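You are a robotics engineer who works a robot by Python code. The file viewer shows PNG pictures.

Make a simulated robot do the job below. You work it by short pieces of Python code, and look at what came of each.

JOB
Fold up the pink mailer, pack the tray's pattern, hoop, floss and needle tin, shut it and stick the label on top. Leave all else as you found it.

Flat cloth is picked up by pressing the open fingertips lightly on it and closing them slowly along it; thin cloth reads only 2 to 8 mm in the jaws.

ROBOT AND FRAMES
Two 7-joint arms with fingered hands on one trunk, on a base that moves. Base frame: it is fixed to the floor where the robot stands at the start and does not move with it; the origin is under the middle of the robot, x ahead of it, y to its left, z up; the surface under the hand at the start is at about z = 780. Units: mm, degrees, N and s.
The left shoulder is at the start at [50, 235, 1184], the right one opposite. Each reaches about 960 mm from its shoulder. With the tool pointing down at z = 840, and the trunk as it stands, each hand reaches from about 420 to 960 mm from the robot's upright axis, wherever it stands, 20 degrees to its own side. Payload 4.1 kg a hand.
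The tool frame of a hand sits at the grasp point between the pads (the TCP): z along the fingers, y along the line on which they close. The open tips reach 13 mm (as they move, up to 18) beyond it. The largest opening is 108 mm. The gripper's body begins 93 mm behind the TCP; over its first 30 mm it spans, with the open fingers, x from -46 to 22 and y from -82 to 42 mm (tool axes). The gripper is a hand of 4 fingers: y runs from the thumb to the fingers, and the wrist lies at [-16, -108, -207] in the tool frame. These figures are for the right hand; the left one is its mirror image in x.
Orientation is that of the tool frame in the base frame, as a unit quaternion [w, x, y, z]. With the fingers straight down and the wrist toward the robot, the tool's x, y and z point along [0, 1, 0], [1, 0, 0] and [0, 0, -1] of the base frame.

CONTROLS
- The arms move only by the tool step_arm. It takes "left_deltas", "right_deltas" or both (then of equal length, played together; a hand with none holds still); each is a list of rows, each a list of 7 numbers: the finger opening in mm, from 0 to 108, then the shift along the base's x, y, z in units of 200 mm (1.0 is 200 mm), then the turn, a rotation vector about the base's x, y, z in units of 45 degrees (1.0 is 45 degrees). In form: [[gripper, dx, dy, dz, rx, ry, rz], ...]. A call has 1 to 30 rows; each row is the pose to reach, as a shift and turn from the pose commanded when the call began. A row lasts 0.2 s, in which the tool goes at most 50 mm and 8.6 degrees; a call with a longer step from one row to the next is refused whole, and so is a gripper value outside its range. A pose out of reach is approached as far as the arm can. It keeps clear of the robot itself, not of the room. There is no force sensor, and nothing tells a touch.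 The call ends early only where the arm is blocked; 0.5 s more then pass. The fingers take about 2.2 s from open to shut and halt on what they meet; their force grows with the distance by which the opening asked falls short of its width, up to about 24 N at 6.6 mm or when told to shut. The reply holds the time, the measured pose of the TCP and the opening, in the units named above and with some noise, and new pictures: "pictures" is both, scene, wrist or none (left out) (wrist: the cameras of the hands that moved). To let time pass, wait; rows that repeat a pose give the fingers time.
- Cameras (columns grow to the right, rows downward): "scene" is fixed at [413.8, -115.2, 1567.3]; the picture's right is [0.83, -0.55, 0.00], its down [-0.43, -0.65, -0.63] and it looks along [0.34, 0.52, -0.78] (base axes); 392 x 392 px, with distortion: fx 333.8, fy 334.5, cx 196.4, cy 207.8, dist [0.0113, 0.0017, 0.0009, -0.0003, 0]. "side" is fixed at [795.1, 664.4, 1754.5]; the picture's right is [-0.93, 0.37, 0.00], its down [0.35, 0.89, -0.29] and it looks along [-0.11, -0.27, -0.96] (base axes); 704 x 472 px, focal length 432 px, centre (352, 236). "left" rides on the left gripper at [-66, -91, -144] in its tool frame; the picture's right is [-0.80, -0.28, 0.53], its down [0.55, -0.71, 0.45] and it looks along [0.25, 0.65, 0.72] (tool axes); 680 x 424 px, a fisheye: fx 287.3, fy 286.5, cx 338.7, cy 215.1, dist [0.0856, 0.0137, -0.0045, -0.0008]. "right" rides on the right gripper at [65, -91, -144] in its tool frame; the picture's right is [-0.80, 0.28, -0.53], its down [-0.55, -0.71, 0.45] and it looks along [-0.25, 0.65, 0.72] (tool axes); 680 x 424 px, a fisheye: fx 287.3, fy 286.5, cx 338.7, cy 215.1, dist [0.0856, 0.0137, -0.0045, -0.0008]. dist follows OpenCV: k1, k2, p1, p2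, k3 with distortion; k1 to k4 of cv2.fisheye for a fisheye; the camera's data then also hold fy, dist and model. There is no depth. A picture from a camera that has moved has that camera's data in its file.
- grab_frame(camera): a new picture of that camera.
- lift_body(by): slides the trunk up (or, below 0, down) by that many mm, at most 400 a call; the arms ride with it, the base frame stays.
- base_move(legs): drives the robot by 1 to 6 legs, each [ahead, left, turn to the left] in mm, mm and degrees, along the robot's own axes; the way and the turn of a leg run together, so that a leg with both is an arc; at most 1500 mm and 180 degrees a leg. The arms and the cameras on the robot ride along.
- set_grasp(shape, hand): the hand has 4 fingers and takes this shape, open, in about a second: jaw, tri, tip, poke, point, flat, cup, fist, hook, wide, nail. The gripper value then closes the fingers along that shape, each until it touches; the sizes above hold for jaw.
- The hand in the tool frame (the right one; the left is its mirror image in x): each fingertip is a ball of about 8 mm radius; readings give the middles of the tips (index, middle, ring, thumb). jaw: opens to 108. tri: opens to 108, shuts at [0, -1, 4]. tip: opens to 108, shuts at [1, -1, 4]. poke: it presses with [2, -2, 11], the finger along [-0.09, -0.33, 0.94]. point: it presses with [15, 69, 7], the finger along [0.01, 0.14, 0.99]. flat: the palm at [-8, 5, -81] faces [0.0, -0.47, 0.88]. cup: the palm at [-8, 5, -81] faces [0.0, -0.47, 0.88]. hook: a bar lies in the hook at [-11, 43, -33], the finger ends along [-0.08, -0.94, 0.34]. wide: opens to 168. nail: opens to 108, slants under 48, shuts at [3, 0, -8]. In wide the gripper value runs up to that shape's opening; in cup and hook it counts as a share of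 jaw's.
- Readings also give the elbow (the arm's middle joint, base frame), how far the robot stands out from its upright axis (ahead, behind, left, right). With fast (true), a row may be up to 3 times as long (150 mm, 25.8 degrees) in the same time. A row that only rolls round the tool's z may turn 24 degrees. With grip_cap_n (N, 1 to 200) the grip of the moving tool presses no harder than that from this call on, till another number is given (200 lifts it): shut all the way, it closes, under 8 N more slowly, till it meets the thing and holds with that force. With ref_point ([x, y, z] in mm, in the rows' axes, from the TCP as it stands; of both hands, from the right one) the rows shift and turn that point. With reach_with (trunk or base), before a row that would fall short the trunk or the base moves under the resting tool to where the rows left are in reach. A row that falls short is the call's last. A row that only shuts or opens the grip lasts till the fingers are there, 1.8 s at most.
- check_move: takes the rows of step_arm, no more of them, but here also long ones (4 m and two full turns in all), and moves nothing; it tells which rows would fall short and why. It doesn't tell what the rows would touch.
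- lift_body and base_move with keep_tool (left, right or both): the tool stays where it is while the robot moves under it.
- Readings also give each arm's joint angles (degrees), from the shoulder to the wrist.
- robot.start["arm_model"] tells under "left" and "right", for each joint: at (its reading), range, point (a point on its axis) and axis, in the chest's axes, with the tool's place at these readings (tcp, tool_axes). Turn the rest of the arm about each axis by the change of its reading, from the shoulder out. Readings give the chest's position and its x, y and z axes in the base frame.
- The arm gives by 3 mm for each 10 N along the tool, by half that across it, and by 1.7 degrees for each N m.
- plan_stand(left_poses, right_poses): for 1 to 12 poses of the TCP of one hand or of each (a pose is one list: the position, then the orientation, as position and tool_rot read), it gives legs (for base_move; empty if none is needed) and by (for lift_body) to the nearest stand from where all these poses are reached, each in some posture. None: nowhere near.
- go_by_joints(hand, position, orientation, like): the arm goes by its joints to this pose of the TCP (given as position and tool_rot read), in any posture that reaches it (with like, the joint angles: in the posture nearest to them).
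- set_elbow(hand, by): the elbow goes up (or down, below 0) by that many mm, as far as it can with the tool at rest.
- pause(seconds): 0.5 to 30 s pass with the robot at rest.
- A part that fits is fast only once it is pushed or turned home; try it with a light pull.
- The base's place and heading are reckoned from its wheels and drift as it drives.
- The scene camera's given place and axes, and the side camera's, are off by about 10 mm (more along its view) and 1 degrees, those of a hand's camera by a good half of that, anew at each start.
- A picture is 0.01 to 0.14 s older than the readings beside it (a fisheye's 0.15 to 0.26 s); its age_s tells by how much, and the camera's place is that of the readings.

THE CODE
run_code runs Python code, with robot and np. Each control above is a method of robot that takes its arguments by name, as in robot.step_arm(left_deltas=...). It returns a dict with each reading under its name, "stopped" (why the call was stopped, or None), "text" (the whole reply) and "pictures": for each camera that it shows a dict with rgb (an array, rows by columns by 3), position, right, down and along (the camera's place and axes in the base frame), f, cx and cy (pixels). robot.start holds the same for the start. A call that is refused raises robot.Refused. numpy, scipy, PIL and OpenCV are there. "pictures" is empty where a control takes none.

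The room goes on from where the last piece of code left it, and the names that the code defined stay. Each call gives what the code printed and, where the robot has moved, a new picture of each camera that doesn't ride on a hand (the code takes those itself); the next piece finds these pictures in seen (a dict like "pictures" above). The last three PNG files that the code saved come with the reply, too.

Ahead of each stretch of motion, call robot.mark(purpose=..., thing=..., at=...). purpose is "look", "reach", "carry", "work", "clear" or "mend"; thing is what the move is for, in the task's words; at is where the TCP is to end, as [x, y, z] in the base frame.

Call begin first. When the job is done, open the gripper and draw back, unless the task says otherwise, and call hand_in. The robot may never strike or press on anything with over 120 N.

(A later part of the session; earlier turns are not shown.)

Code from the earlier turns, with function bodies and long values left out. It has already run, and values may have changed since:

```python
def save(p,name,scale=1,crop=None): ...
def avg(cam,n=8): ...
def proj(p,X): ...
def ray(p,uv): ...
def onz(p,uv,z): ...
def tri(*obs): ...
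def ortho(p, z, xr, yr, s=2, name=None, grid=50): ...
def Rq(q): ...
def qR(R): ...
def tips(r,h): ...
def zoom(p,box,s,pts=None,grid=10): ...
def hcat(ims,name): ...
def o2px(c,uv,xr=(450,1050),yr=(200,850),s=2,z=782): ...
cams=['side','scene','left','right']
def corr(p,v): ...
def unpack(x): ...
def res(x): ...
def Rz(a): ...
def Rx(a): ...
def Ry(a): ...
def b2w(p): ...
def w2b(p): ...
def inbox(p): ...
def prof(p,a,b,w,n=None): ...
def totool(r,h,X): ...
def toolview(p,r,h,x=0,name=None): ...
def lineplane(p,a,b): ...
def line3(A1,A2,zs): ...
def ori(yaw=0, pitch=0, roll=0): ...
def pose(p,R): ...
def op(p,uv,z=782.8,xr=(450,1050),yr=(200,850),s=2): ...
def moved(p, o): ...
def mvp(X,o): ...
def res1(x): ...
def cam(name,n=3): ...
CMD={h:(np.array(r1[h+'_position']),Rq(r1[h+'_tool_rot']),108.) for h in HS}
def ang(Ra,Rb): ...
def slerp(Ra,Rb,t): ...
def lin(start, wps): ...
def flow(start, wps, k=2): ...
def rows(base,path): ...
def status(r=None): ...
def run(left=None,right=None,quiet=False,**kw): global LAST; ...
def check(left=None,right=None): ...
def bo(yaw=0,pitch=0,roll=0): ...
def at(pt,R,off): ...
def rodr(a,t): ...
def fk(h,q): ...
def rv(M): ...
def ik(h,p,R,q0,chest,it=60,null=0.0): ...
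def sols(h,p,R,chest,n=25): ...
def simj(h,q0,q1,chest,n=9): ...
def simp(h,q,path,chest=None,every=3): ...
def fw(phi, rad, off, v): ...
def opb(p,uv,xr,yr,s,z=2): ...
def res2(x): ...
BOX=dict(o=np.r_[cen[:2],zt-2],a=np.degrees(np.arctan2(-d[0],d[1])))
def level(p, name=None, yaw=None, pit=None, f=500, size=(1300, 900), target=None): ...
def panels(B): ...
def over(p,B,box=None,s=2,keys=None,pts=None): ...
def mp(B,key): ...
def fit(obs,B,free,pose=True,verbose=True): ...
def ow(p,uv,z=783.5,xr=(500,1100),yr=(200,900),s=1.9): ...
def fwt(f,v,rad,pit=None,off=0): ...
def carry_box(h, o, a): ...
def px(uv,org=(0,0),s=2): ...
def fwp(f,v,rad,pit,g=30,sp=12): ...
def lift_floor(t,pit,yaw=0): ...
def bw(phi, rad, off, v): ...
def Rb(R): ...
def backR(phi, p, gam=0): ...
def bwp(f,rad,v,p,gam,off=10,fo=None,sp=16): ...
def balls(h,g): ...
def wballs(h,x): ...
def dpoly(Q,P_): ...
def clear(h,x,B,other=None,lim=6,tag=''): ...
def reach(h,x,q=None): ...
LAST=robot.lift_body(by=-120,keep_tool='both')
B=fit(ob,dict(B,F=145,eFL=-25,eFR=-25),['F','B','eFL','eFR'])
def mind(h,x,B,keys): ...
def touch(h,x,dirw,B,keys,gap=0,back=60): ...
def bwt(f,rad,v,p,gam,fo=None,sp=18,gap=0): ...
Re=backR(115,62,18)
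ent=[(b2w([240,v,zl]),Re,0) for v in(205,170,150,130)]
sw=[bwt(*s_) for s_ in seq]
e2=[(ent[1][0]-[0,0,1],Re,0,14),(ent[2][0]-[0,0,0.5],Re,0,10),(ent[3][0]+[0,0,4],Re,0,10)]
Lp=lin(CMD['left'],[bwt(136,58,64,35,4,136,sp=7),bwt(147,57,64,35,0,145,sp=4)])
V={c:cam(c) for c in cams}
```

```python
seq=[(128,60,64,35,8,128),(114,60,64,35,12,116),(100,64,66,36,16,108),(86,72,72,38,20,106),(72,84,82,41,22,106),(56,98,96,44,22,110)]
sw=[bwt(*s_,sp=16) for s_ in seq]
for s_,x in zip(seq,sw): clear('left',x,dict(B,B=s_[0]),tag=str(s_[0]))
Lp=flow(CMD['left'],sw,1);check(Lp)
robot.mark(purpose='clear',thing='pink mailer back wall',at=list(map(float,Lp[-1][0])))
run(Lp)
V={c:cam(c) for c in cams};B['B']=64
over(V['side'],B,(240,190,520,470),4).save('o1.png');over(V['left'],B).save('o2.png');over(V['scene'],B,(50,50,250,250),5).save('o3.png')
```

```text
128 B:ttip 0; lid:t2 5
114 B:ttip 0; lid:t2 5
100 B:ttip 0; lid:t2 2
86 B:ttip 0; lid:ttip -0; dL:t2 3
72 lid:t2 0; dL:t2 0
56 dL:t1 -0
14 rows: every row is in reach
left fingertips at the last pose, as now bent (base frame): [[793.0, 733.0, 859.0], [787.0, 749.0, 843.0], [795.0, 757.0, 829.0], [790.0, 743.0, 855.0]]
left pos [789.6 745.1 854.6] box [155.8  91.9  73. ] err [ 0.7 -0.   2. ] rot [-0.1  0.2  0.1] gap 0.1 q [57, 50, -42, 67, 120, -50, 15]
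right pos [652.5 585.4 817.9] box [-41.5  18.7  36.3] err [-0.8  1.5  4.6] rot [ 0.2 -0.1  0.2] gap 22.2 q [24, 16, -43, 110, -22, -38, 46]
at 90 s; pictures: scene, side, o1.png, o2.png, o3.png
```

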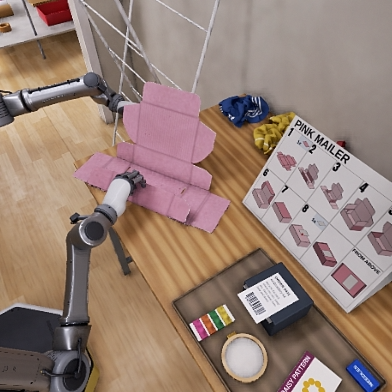

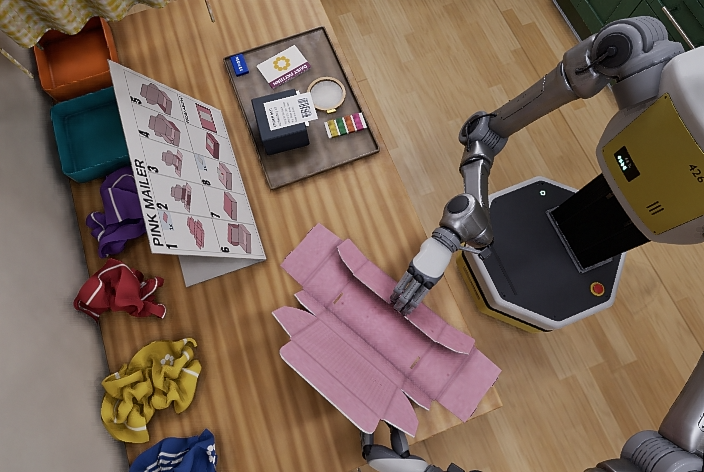

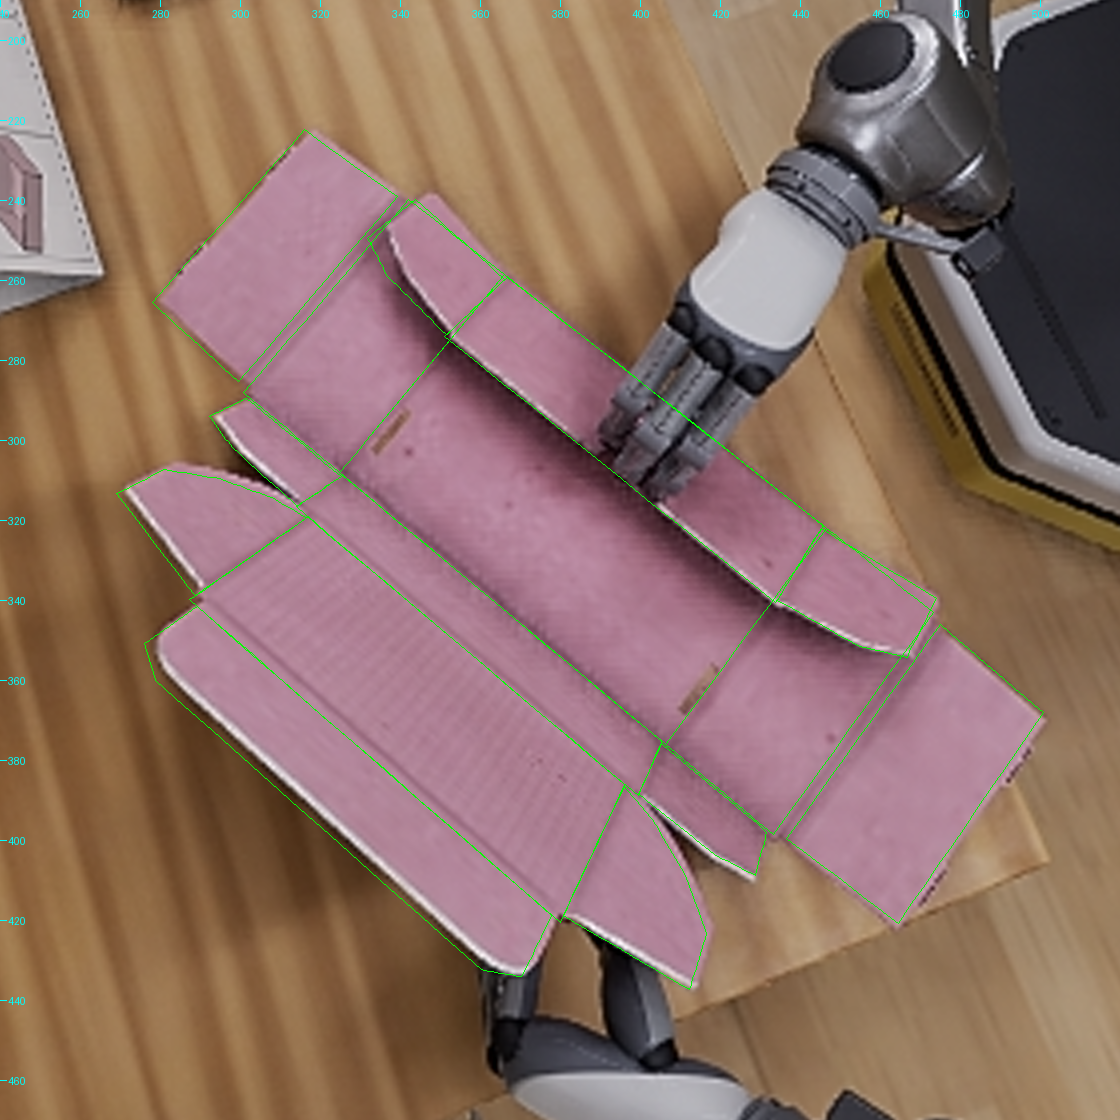

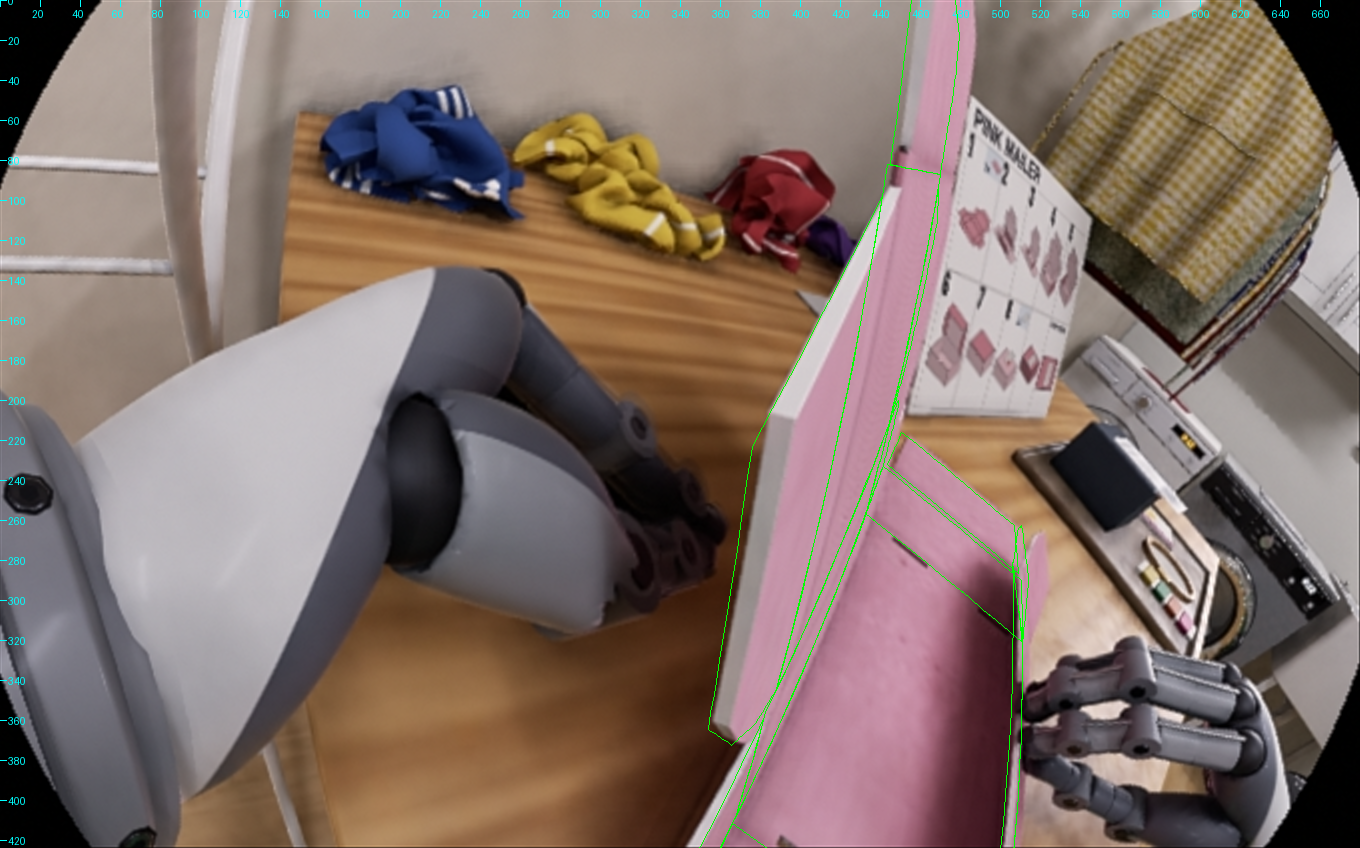

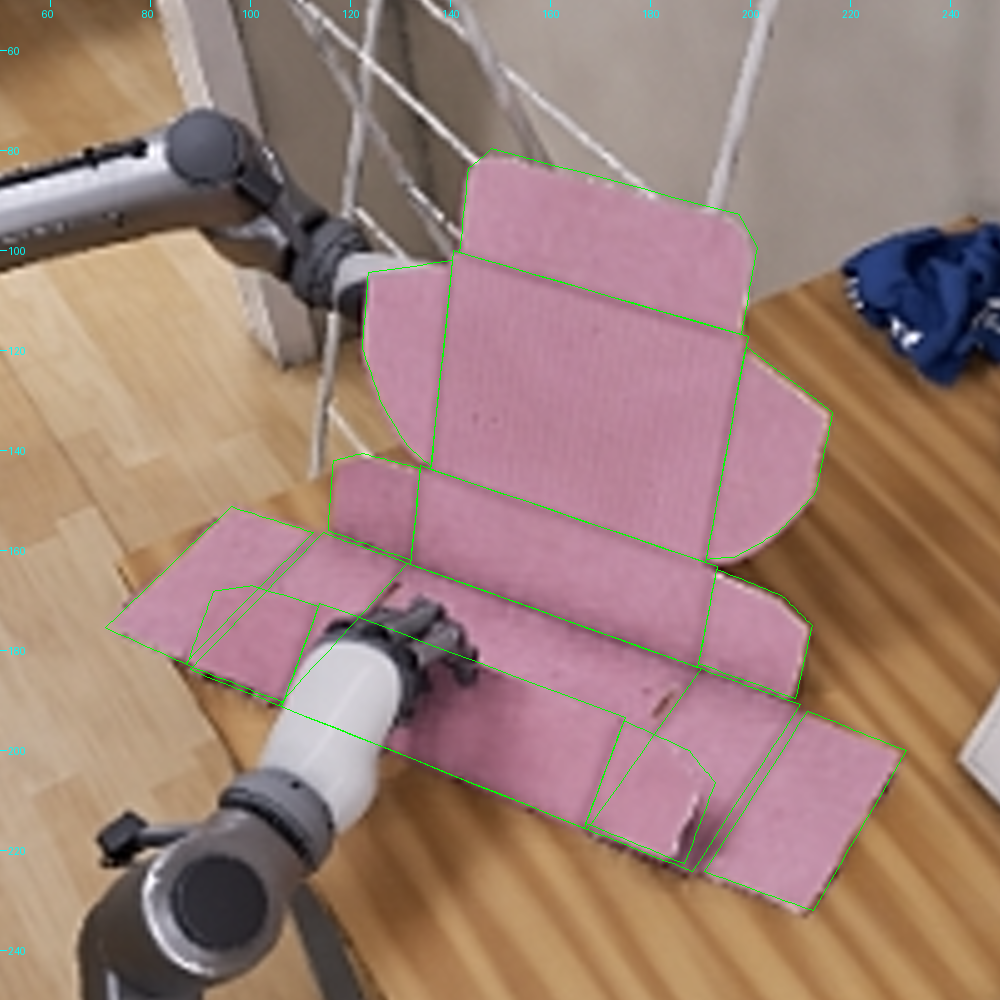

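```python
B.update(B=65,eBL=0)
def earframe(B,key):
    P_=panels(B)[key];e=P_[1]-P_[0];e/=np.linalg.norm(e);up=P_[4]-P_[0];up/=np.linalg.norm(up)
    B2=dict(B);B2[key]=B.get(key,0)+1;n=panels(B2)[key][1]-P_[1];n/=np.linalg.norm(n)
    return P_[0],e,up,n     # n: the way it folds
def earp(h,key,B,s,wz,R,g,finger=1,gap=0,sp=14,keys=None):
    o,e,up,n=earframe(B,key);c=o+e*s;c=c+up*(wz-c[2])/up[2]
    Q,r,nm=wballs(h,(np.zeros(3),R,g));tipo=Q[nm.index('imrt'[finger]+'tip')]
    nh=n*[1,1,0];nh/=np.linalg.norm(nh)
    x=(b2w(c-nh*9)-tipo,R,g,sp)
    return touch(h,x,Rz(BOX['a'])@nh,B,keys or [key],gap,back=50)
seq=[(0,65,58,30,-85,6,0,6),(25,72,56,34,-88,4,0,0),(50,72,54,38,-90,2,0,0),(75,68,52,40,-90,0,1,0),(100,64,52,40,-90,0,1,0),(122,60,52,38,-90,0,2,0),(142,57,52,34,-90,0,2,0)]
ew=[]
for eps,b,s_,wz,yaw,pit,fi,gp in seq:
    Bx=dict(B,B=b,eBL=eps);x=earp('left','eBL',Bx,s_,wz,bo(yaw,pit),100,fi,gp);ew.append(x)
    clear('left',x,Bx,CMD['right'],tag=str(eps)+str(w2b(x[0]))+reach('left',x),lim=8)
R1=slerp(CMD['left'][1],ew[0][1],.35);R2=slerp(CMD['left'][1],ew[0][1],.8)
tr=flow(CMD['left'],[(b2w([160,165,66]),R1,30,22),(b2w([152,228,50]),R2,90,22),ew[0][:3]+(10,)],1)
for x in tr: clear('left',x,B,tag=str(w2b(x[0])),lim=8)
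check(tr+lin(tr[-1],ew[1:]))
```

```text
0[118.7 228.6  28. ]d=574 e=0.000 q=[48, 64, -40, 97, 94, -57, -23] eBL:i1 6
25[ 80.2 227.6  34. ]d=543 e=0.000 q=[49, 67, -43, 105, 94, -57, -19] eBL:i1 0
50[ 57.9 212.7  40. ]d=530 e=0.000 q=[52, 67, -46, 108, 92, -58, -15] eBL:i1 0
75[ 29.8 202.1  44. ]d=507 e=0.000 q=[54, 68, -50, 113, 90, -57, -9] eBL:m1 0
100[ 23.7 175.   44. ]d=509 e=0.000 q=[57, 65, -53, 112, 87, -57, -5] eBL:m2 0
122[ 11.7 151.5  38. ]d=507 e=0.000 q=[59, 63, -55, 113, 84, -56, -1] eBL:rtip 0
142[ 21.6 136.7  34. ]d=522 e=0.000 q=[60, 60, -56, 109, 84, -56, -3] eBL:rtip 0
[156.4 110.5  69.8] 
[157.6 128.7  68.5] 
[158.8 146.8  67.3] 
[159.3 163.6  65.5] 
[158.4 177.6  62.8] 
[156.8 190.2  59.6] 
[155.2 202.8  56.4] 
[153.6 215.4  53.2] 
[150.3 224.9  49.4] 
[143.7 228.2  44.5] 
[135.3 228.3  39. ] 
[127.  228.5  33.5] 
[118.7 228.6  28. ] eBL:i1 6
27 rows: every row is in reach
left fingertips at the last pose, as now bent (base frame): [[648.0, 707.0, 809.0], [658.0, 725.0, 814.0], [675.0, 728.0, 815.0], [648.0, 716.0, 814.0]]
at 90 s; pictures: scene, side
```

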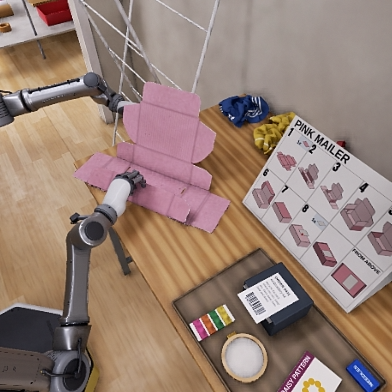

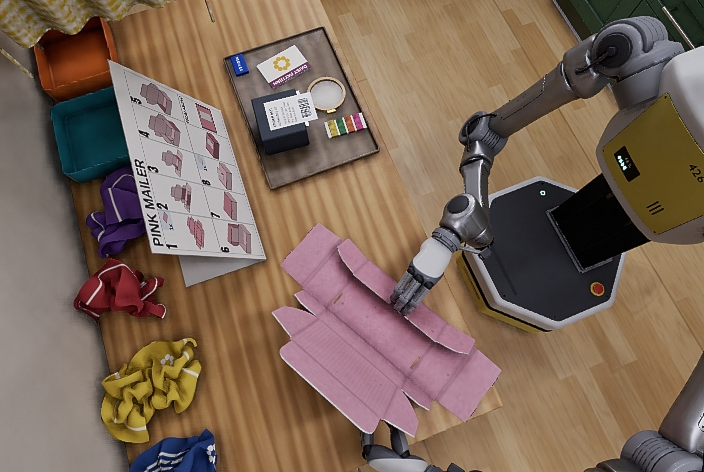

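```python
robot.mark(purpose='work',thing='pink mailer: fold in the back left ear',at=list(map(float,ew[-1][0])))
run(tr+flow(tr[-1],ew[1:],1))
V={c:cam(c) for c in cams};B.update(B=58,eBL=142)
over(V['side'],B,(240,190,520,470),4).save('o1.png');over(V['left'],B).save('o2.png');over(V['scene'],B,(50,50,250,250),5).save('o3.png')
```

```text
left pos [650.4 719.2 813.9] box [ 21.5 136.7  32.3] err [-0.1  0.1 -1.7] rot [-0.2 -0.2  0.1] gap 99.0 q [58, 60, -52, 110, 83, -59, -2]
right pos [651.6 584.9 817.5] box [-42.5  18.7  35.9] err [-1.7  1.   4.2] rot [ 0.  -0.4 -0. ] gap 21.9 q [24, 15, -43, 110, -22, -38, 46]
at 97 s; pictures: scene, side, o1.png, o2.png, o3.png
```

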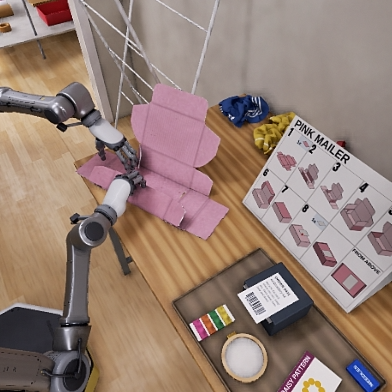

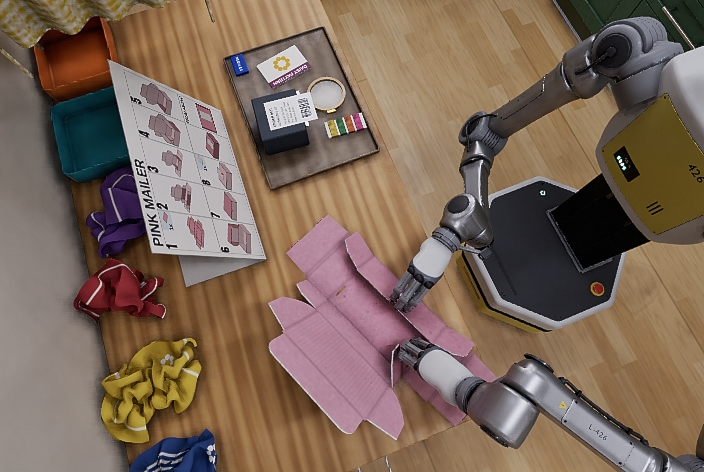

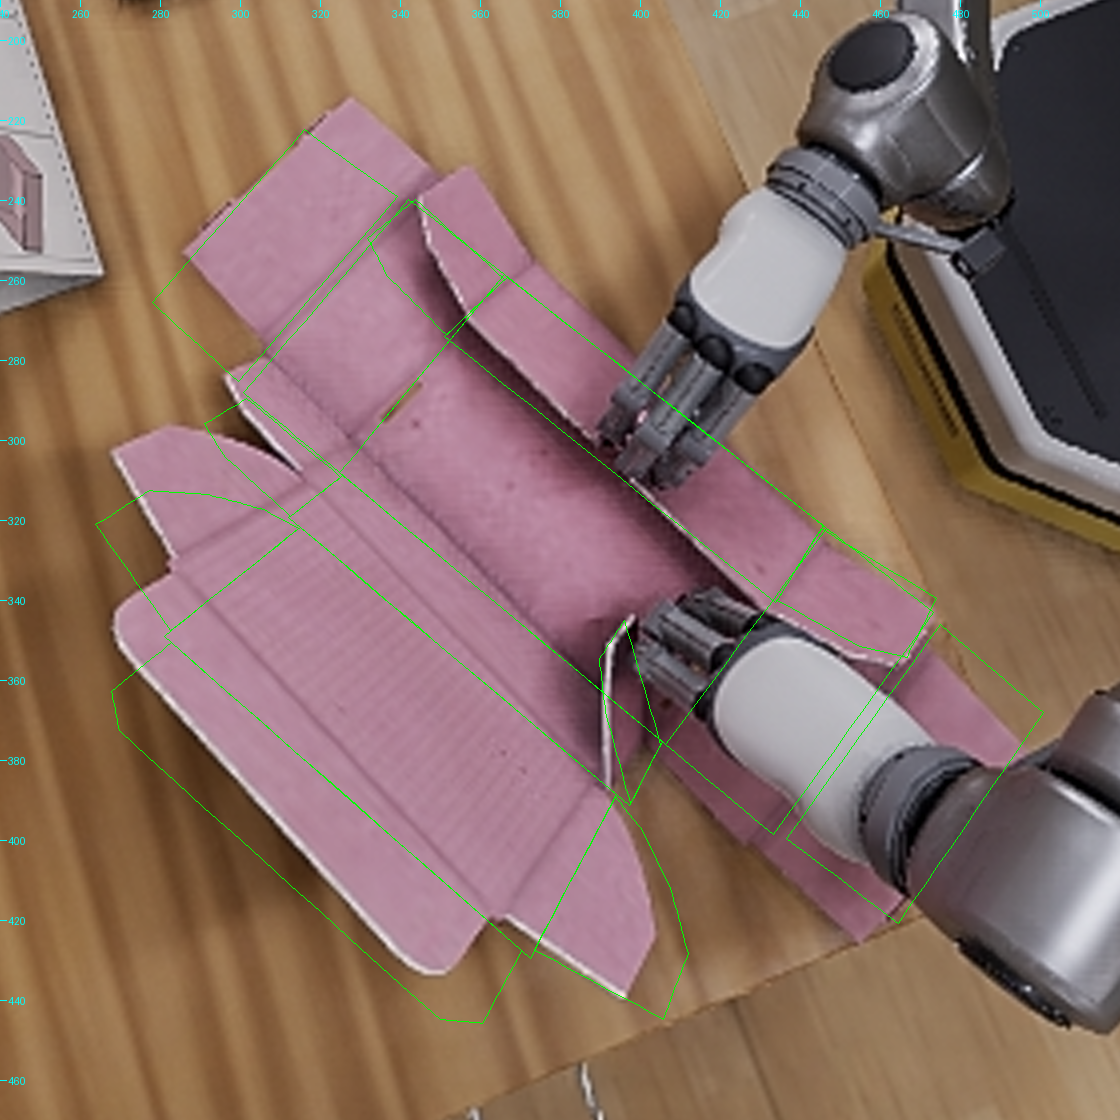

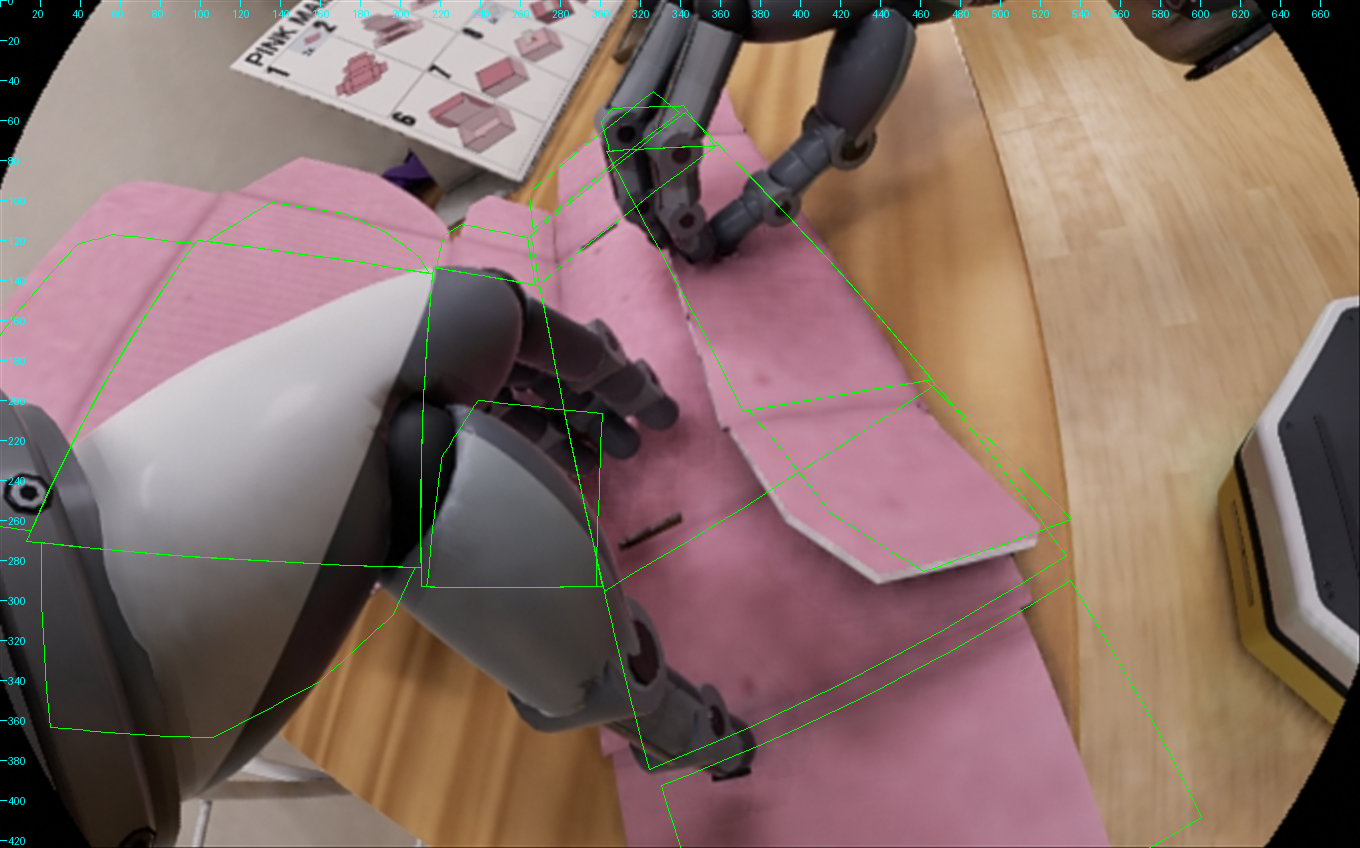

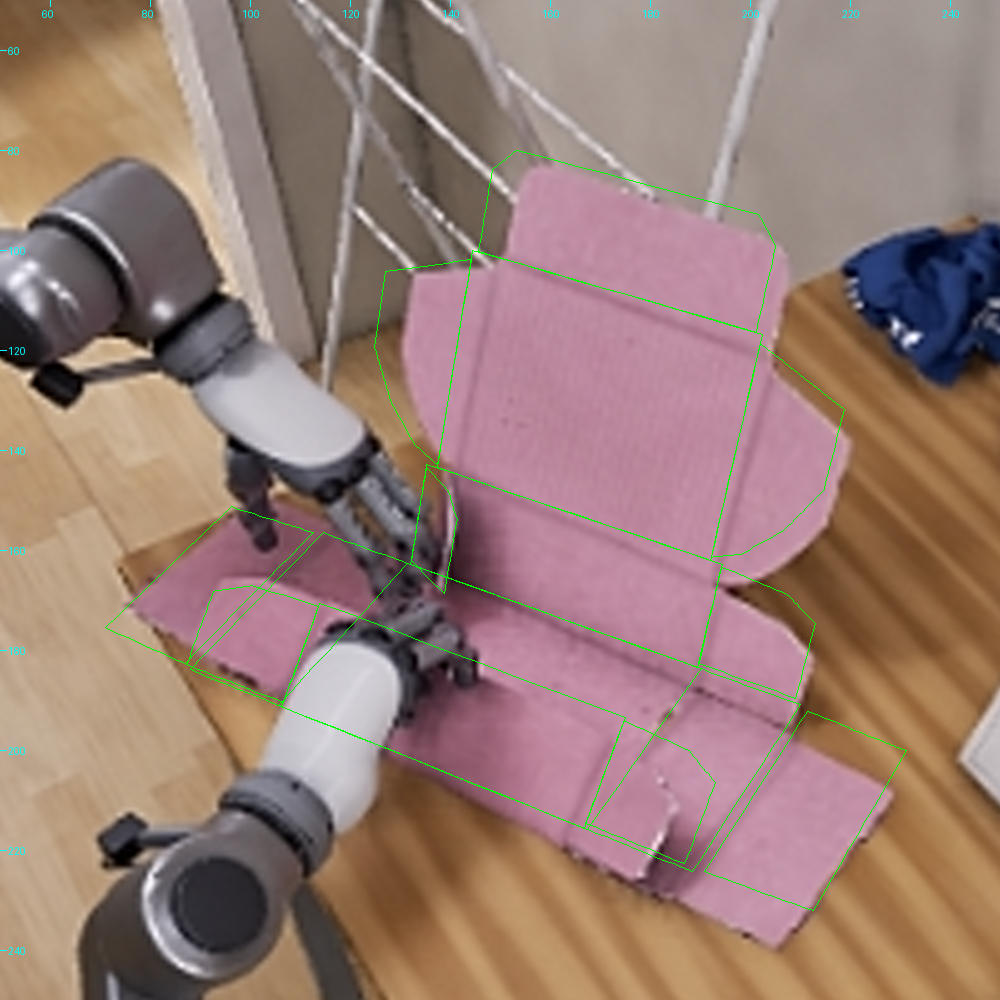

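```python
ob=[(V['side'],k,px(uv,(240,190),4)) for k,uv in {'sRB':(402,401),('iR',1):(351,98),('iR',2):(184,252),('dR',4):(111,452),('dL',4):(626,997),('iL',2):(859,942),('eBL',2):(632,617),('eBL',4):(609,787),('eBR',2):(226,374)}.items()]
ob+=[(V['left'],k,px(uv)) for k,uv in {('F',2):(724,430),'sLB':(645,535)}.items()]
ob+=[(V['scene'],k,px(uv,(50,50),5)) for k,uv in {('iR',1):(778,949),('iR',2):(893,792),('iL',1):(128,605),('dR',4):(851,438),('dL',4):(413,274)}.items()]
B=fit(ob,B,['F','B','eBL']);print(w2b(tips(LAST,'right')),w2b(tips(LAST,'left')))
```

```text
{'o': array([692.9, 585.2, 781.6]), 'a': np.float64(23.06403210548224)} {'F': 146.5, 'B': 60.4, 'eFL': -10.0, 'eFR': -5.0, 'eBL': 124.8} 
res [-0.8  0.5 -0.8 -0.8 -1.  -0.1  0.2 -1.6 -1.   0.   0.8  1.1 -0.5 16.  -0.8  2.  -1.7 -1.   1.   0.1  3.5 -1.3 -0.5  0.   0.9  0.1 -4.8  0.6 -0.9  2.2 -0.7
 -2. ]
[[-29.6  24.1  44.5]
 [-20.7   7.6  48.5]
 [-28.8 -10.8  46.5]
 [-42.6  18.9  36.4]] [[ 10.5  80.1  28.9]
 [ 29.9  84.3  28.8]
 [ 46.8  84.2  32.5]
 [ 14.2 198.   30.9]]
at 97 s; pictures: none, as the robot has not moved
```

```python
B['eFL']=-10
p1=b2w([-6,138,31]);R=CMD['left'][1]
Lp=lin(CMD['left'],[(b2w([5,138,31]),R,100,9),(p1,R,100,4),(b2w([6,138,24]),R,100,8)])
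for x in Lp: clear('left',x,dict(B,eBL=105,B=63),CMD['right'],tag=str(w2b(x[0])),lim=3)
robot.mark(purpose='mend',thing='pink mailer: turn it back over the table edge',at=list(map(float,p1)))
run(Lp)
V={c:cam(c) for c in cams};B.update(eBL=108,B=63)
over(V['side'],B,(240,190,520,470),4).save('o1.png');over(V['left'],B).save('o2.png');over(V['scene'],B,(50,50,250,250),5).save('o3.png')
```

```text
[  9.2 138.9  32.5] eBL:r1 -1
[  5. 138.  31.] eBL:r0 -1
[  1.3 138.   31. ] eBL:r1 -1
[ -2.3 138.   31. ] F:i2 -0; eBL:r1 -1
[ -6. 138.  31.] F:i2 -4; eBL:r1 1
[  0.  138.   27.5] F:i2 2; eBL:r0 -4
[  6. 138.  24.] eBL:r0 -8
left pos [643.6 714.5 804.8] box [  5.3 138.3  23.2] err [-0.8  0.  -0.8] rot [-0.1 -0.1  0.1] gap 99.9 q [57, 59, -53, 111, 81, -58, -1]
right pos [651.3 584.7 817.3] box [-38.5  15.9  35.7] err [-2.   0.8  4. ] rot [ 0.  -0.4 -0. ] gap 21.0 q [24, 15, -43, 110, -22, -38, 46]
at 99 s; pictures: scene, side, o1.png, o2.png, o3.png
```

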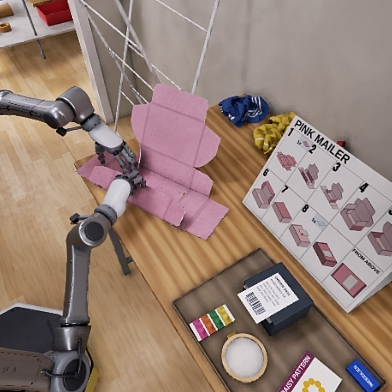

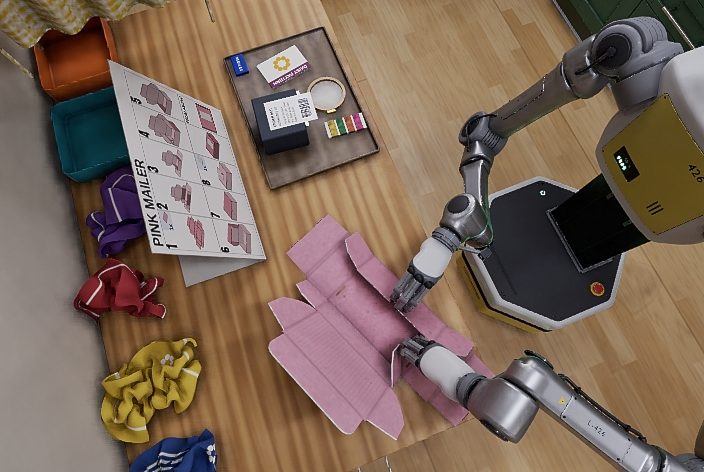

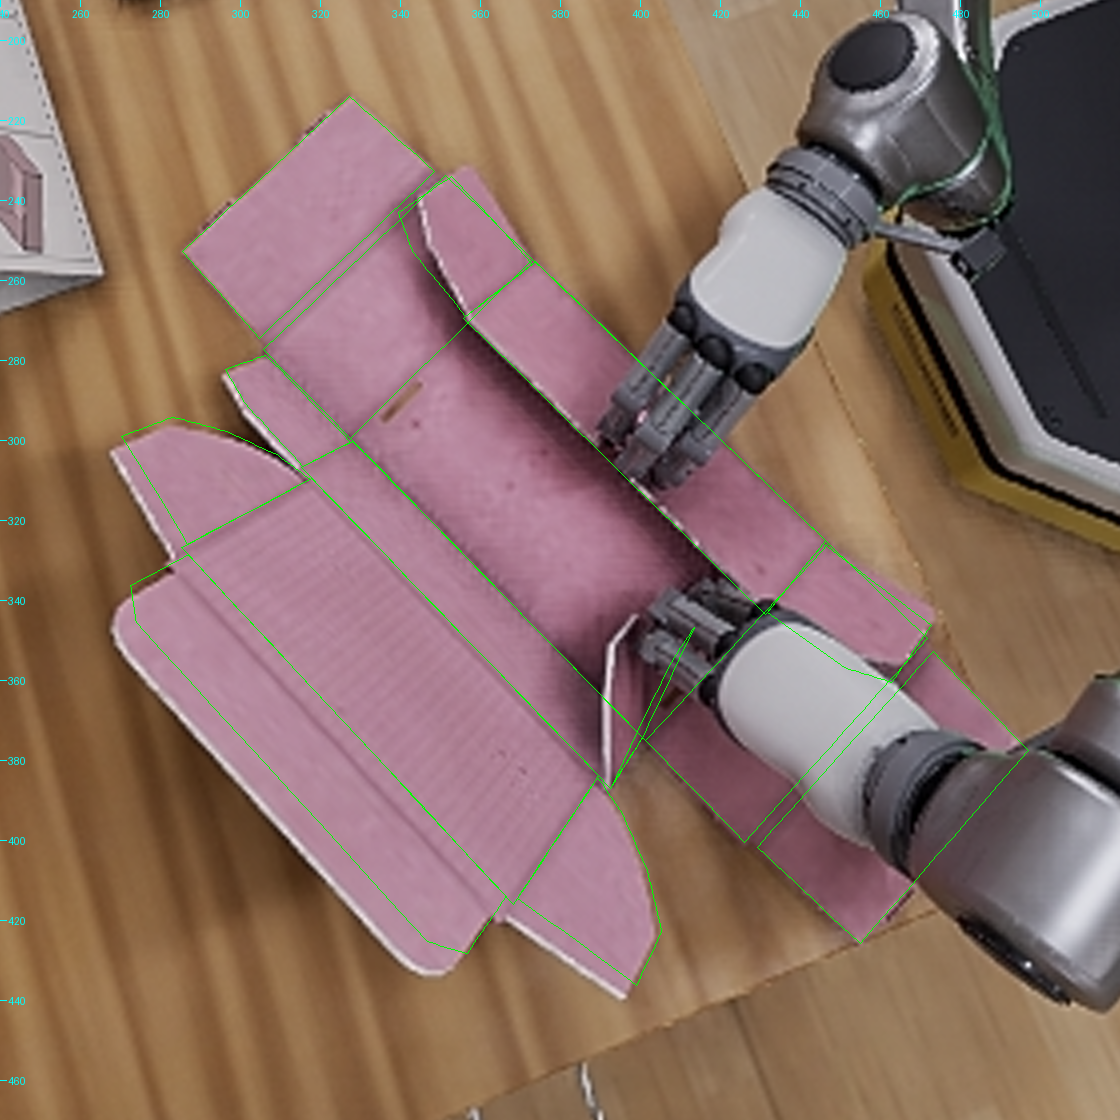

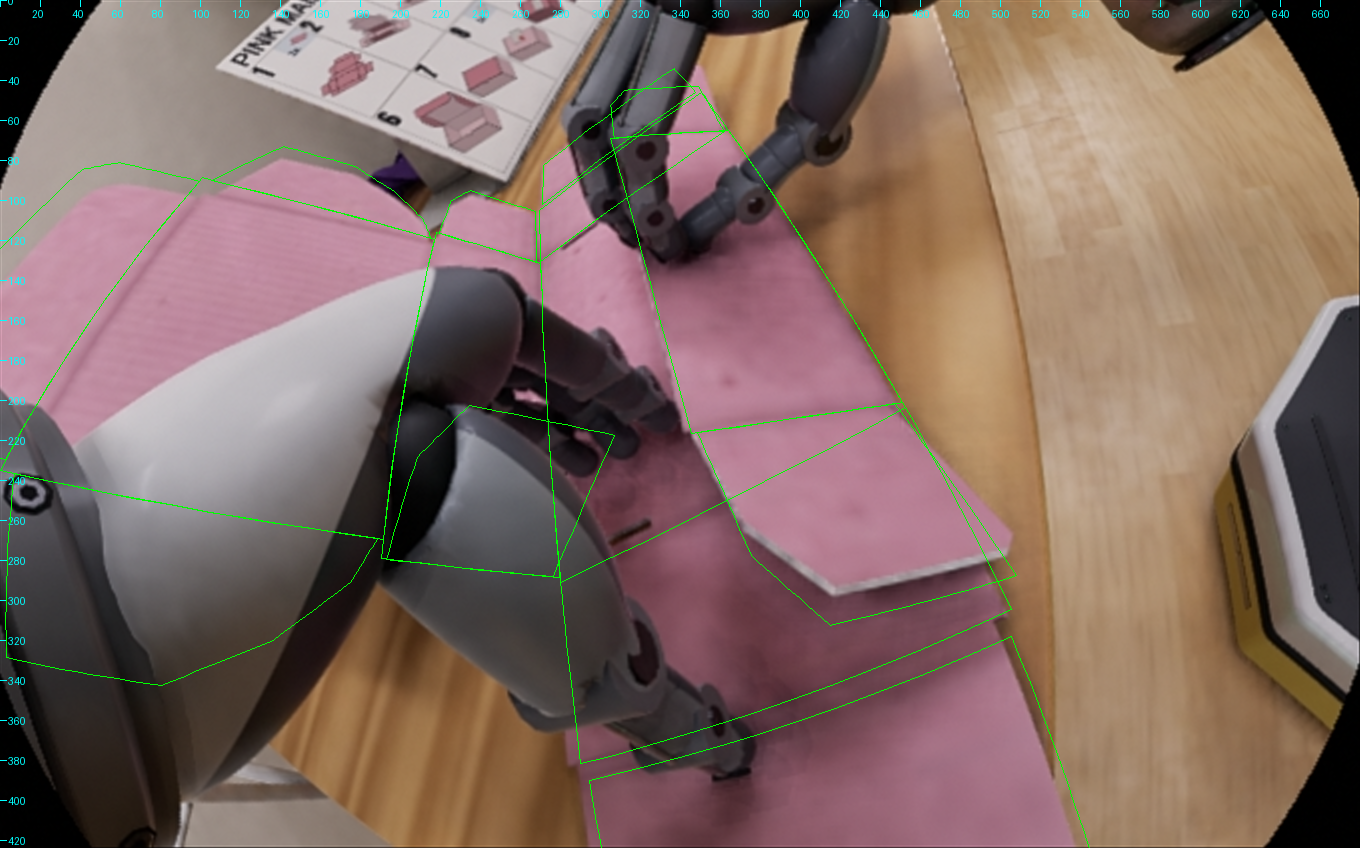

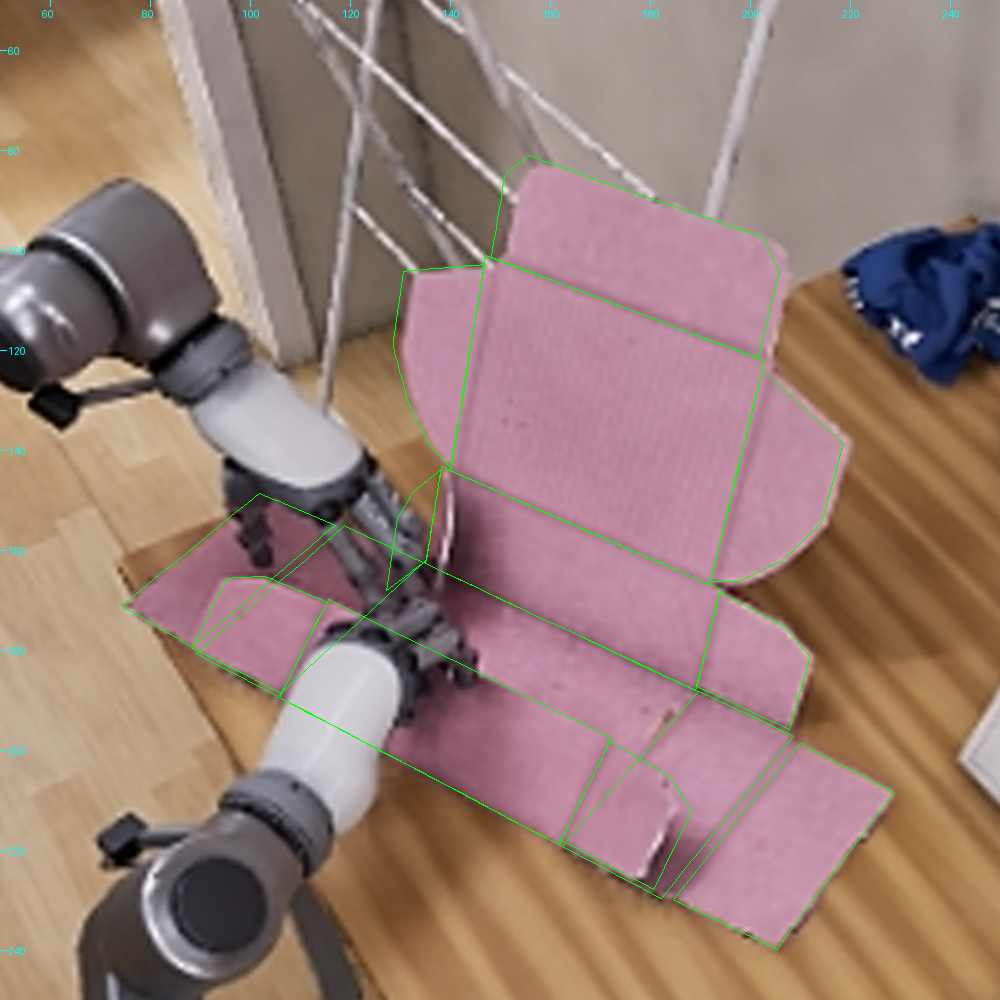

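```python
B.update(eBL=128,B=60)
ph=b2w([8,138,0]);ph[2]=789.5
robot.mark(purpose='work',thing='pink mailer: pin the floor panel',at=list(map(float,ph)))
run(lin(CMD['left'],[(ph,bo(-90),100,5)]))
def thumb(g): return np.array([np.interp(g,[0,30,50,108],c) for c in([1,-1,-2.2,-7.1],[-9,-23,-33.4,-61.2],[3,3,3,1.6])])
def fwq(f,v,rad,pit,g,sp=12):
    R=bo(0,pit);return (at(b2w(fw(f,rad,9.5,v)),R,thumb(g)),R,g,sp)
seq=[(138,17,45,42,24),(124,15,48,34,36),(108,12,50,26,46),(92,9,52,18,50),(76,5,54,11,50),(64,2,58,8,50)]
w=[fwq(*s_) for s_ in seq]
for s_,x in zip(seq,w): clear('right',x,dict(B,F=max(72,s_[0]),eFL=0),CMD['left'],tag=str(s_[0]))
pr=b2w([-2,-18,0]);pr[2]=789.8
w2=[(b2w([-72,-2,92]),bo(0,4),50,20),(b2w([-15,-14,88]),bo(),50,25),(pr+[0,0,30],bo(),50,22)]
Rp=flow(CMD['right'],w+w2,1)
for x in Rp[-9:]: clear('right',x,dict(B,F=72,eFL=0),CMD['left'],tag=str(w2b(x[0])))
check(None,Rp)
```

```text
left pos [646.3 715.4 794.6] box [  8.1 138.1  13. ] err [0.1 0.1 5.1] rot [-0.4 -0.8  0.4] gap 99.4 q [57, 58, -53, 108, 85, -58, -10]
right pos [651.1 584.7 817.8] box [-38.7  15.9  36.2] err [-2.2  0.8  4.5] rot [ 0.  -0.4 -0. ] gap 21.0 q [24, 15, -43, 110, -22, -38, 46]
138 F:ttip 0
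124 F:ttip 0
108 F:ttip 0
92 F:ttip 0
76 F:ttip 0
64 
[-73.5   3.8  61.5] F:ttip 5
[-73.7   1.1  74.3] F:ttip 1
[-67.7  -2.2  87.2] F:ttip 5
[-53.   -6.   90.7] 
[-34.  -10.   89.3] 
[-18.7 -13.3  84.2] 
[-10.7 -15.3  71.4] 
[ -6.3 -16.7  54.8] 
[ -2.  -18.   38.2] 
17 rows: every row is in reach
right fingertips at the last pose, as now bent (base frame): [[706.0, 579.0, 818.0], [720.0, 566.0, 815.0], [720.0, 548.0, 820.0], [696.0, 570.0, 823.0]]
at 100 s; pictures: scene, side
```

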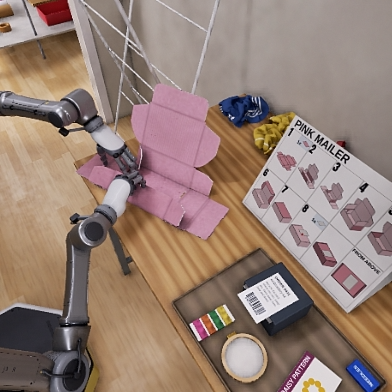

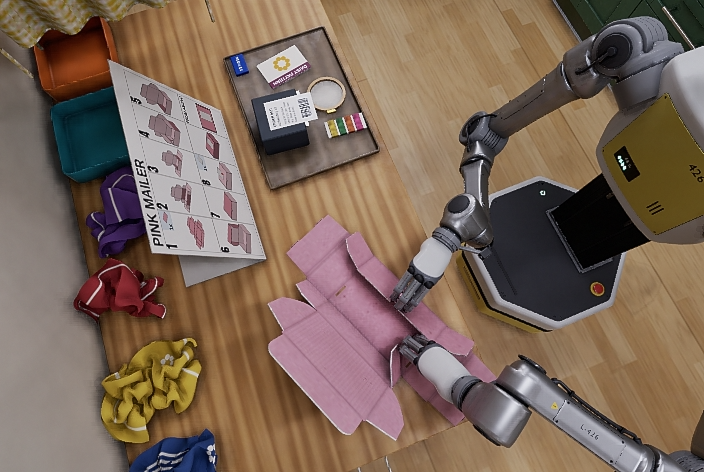

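```python
w2=[(b2w([-80,-2,80]),bo(0,5),50,20),(b2w([-68,-4,96]),bo(0,3),50,20),(b2w([-15,-14,92]),bo(),50,25),(pr+[0,0,30],bo(),50,22)]
Rp=flow(CMD['right'],w+w2,1)
robot.mark(purpose='clear',thing='pink mailer front wall',at=list(map(float,Rp[-1][0])))
run(lin(CMD['left'],[(CMD['left'][0]-[0,0,1.5],None,None,2)]),Rp)
V={c:cam(c) for c in cams};B.update(F=72,eFL=0,eFR=0)
over(V['side'],B,(240,190,520,470),4).save('o1.png');over(V['left'],B).save('o2.png');over(V['right'],B).save('o3.png')
```

```text
left pos [647.2 713.9 793.5] box [  8.4 136.3  11.9] err [ 1.  -1.4  5.5] rot [-0.6 -0.6 -0.2] gap 100.0 q [57, 58, -53, 108, 86, -58, -11]
right pos [698.5 568.  820.4] box [ -1.6 -18.   38.8] err [0.4 0.2 0.6] rot [-0.1  0.1 -0.2] gap 49.8 q [53, 12, -35, 96, 26, -93, 34]
at 105 s; pictures: scene, side, o1.png, o2.png, o3.png
```

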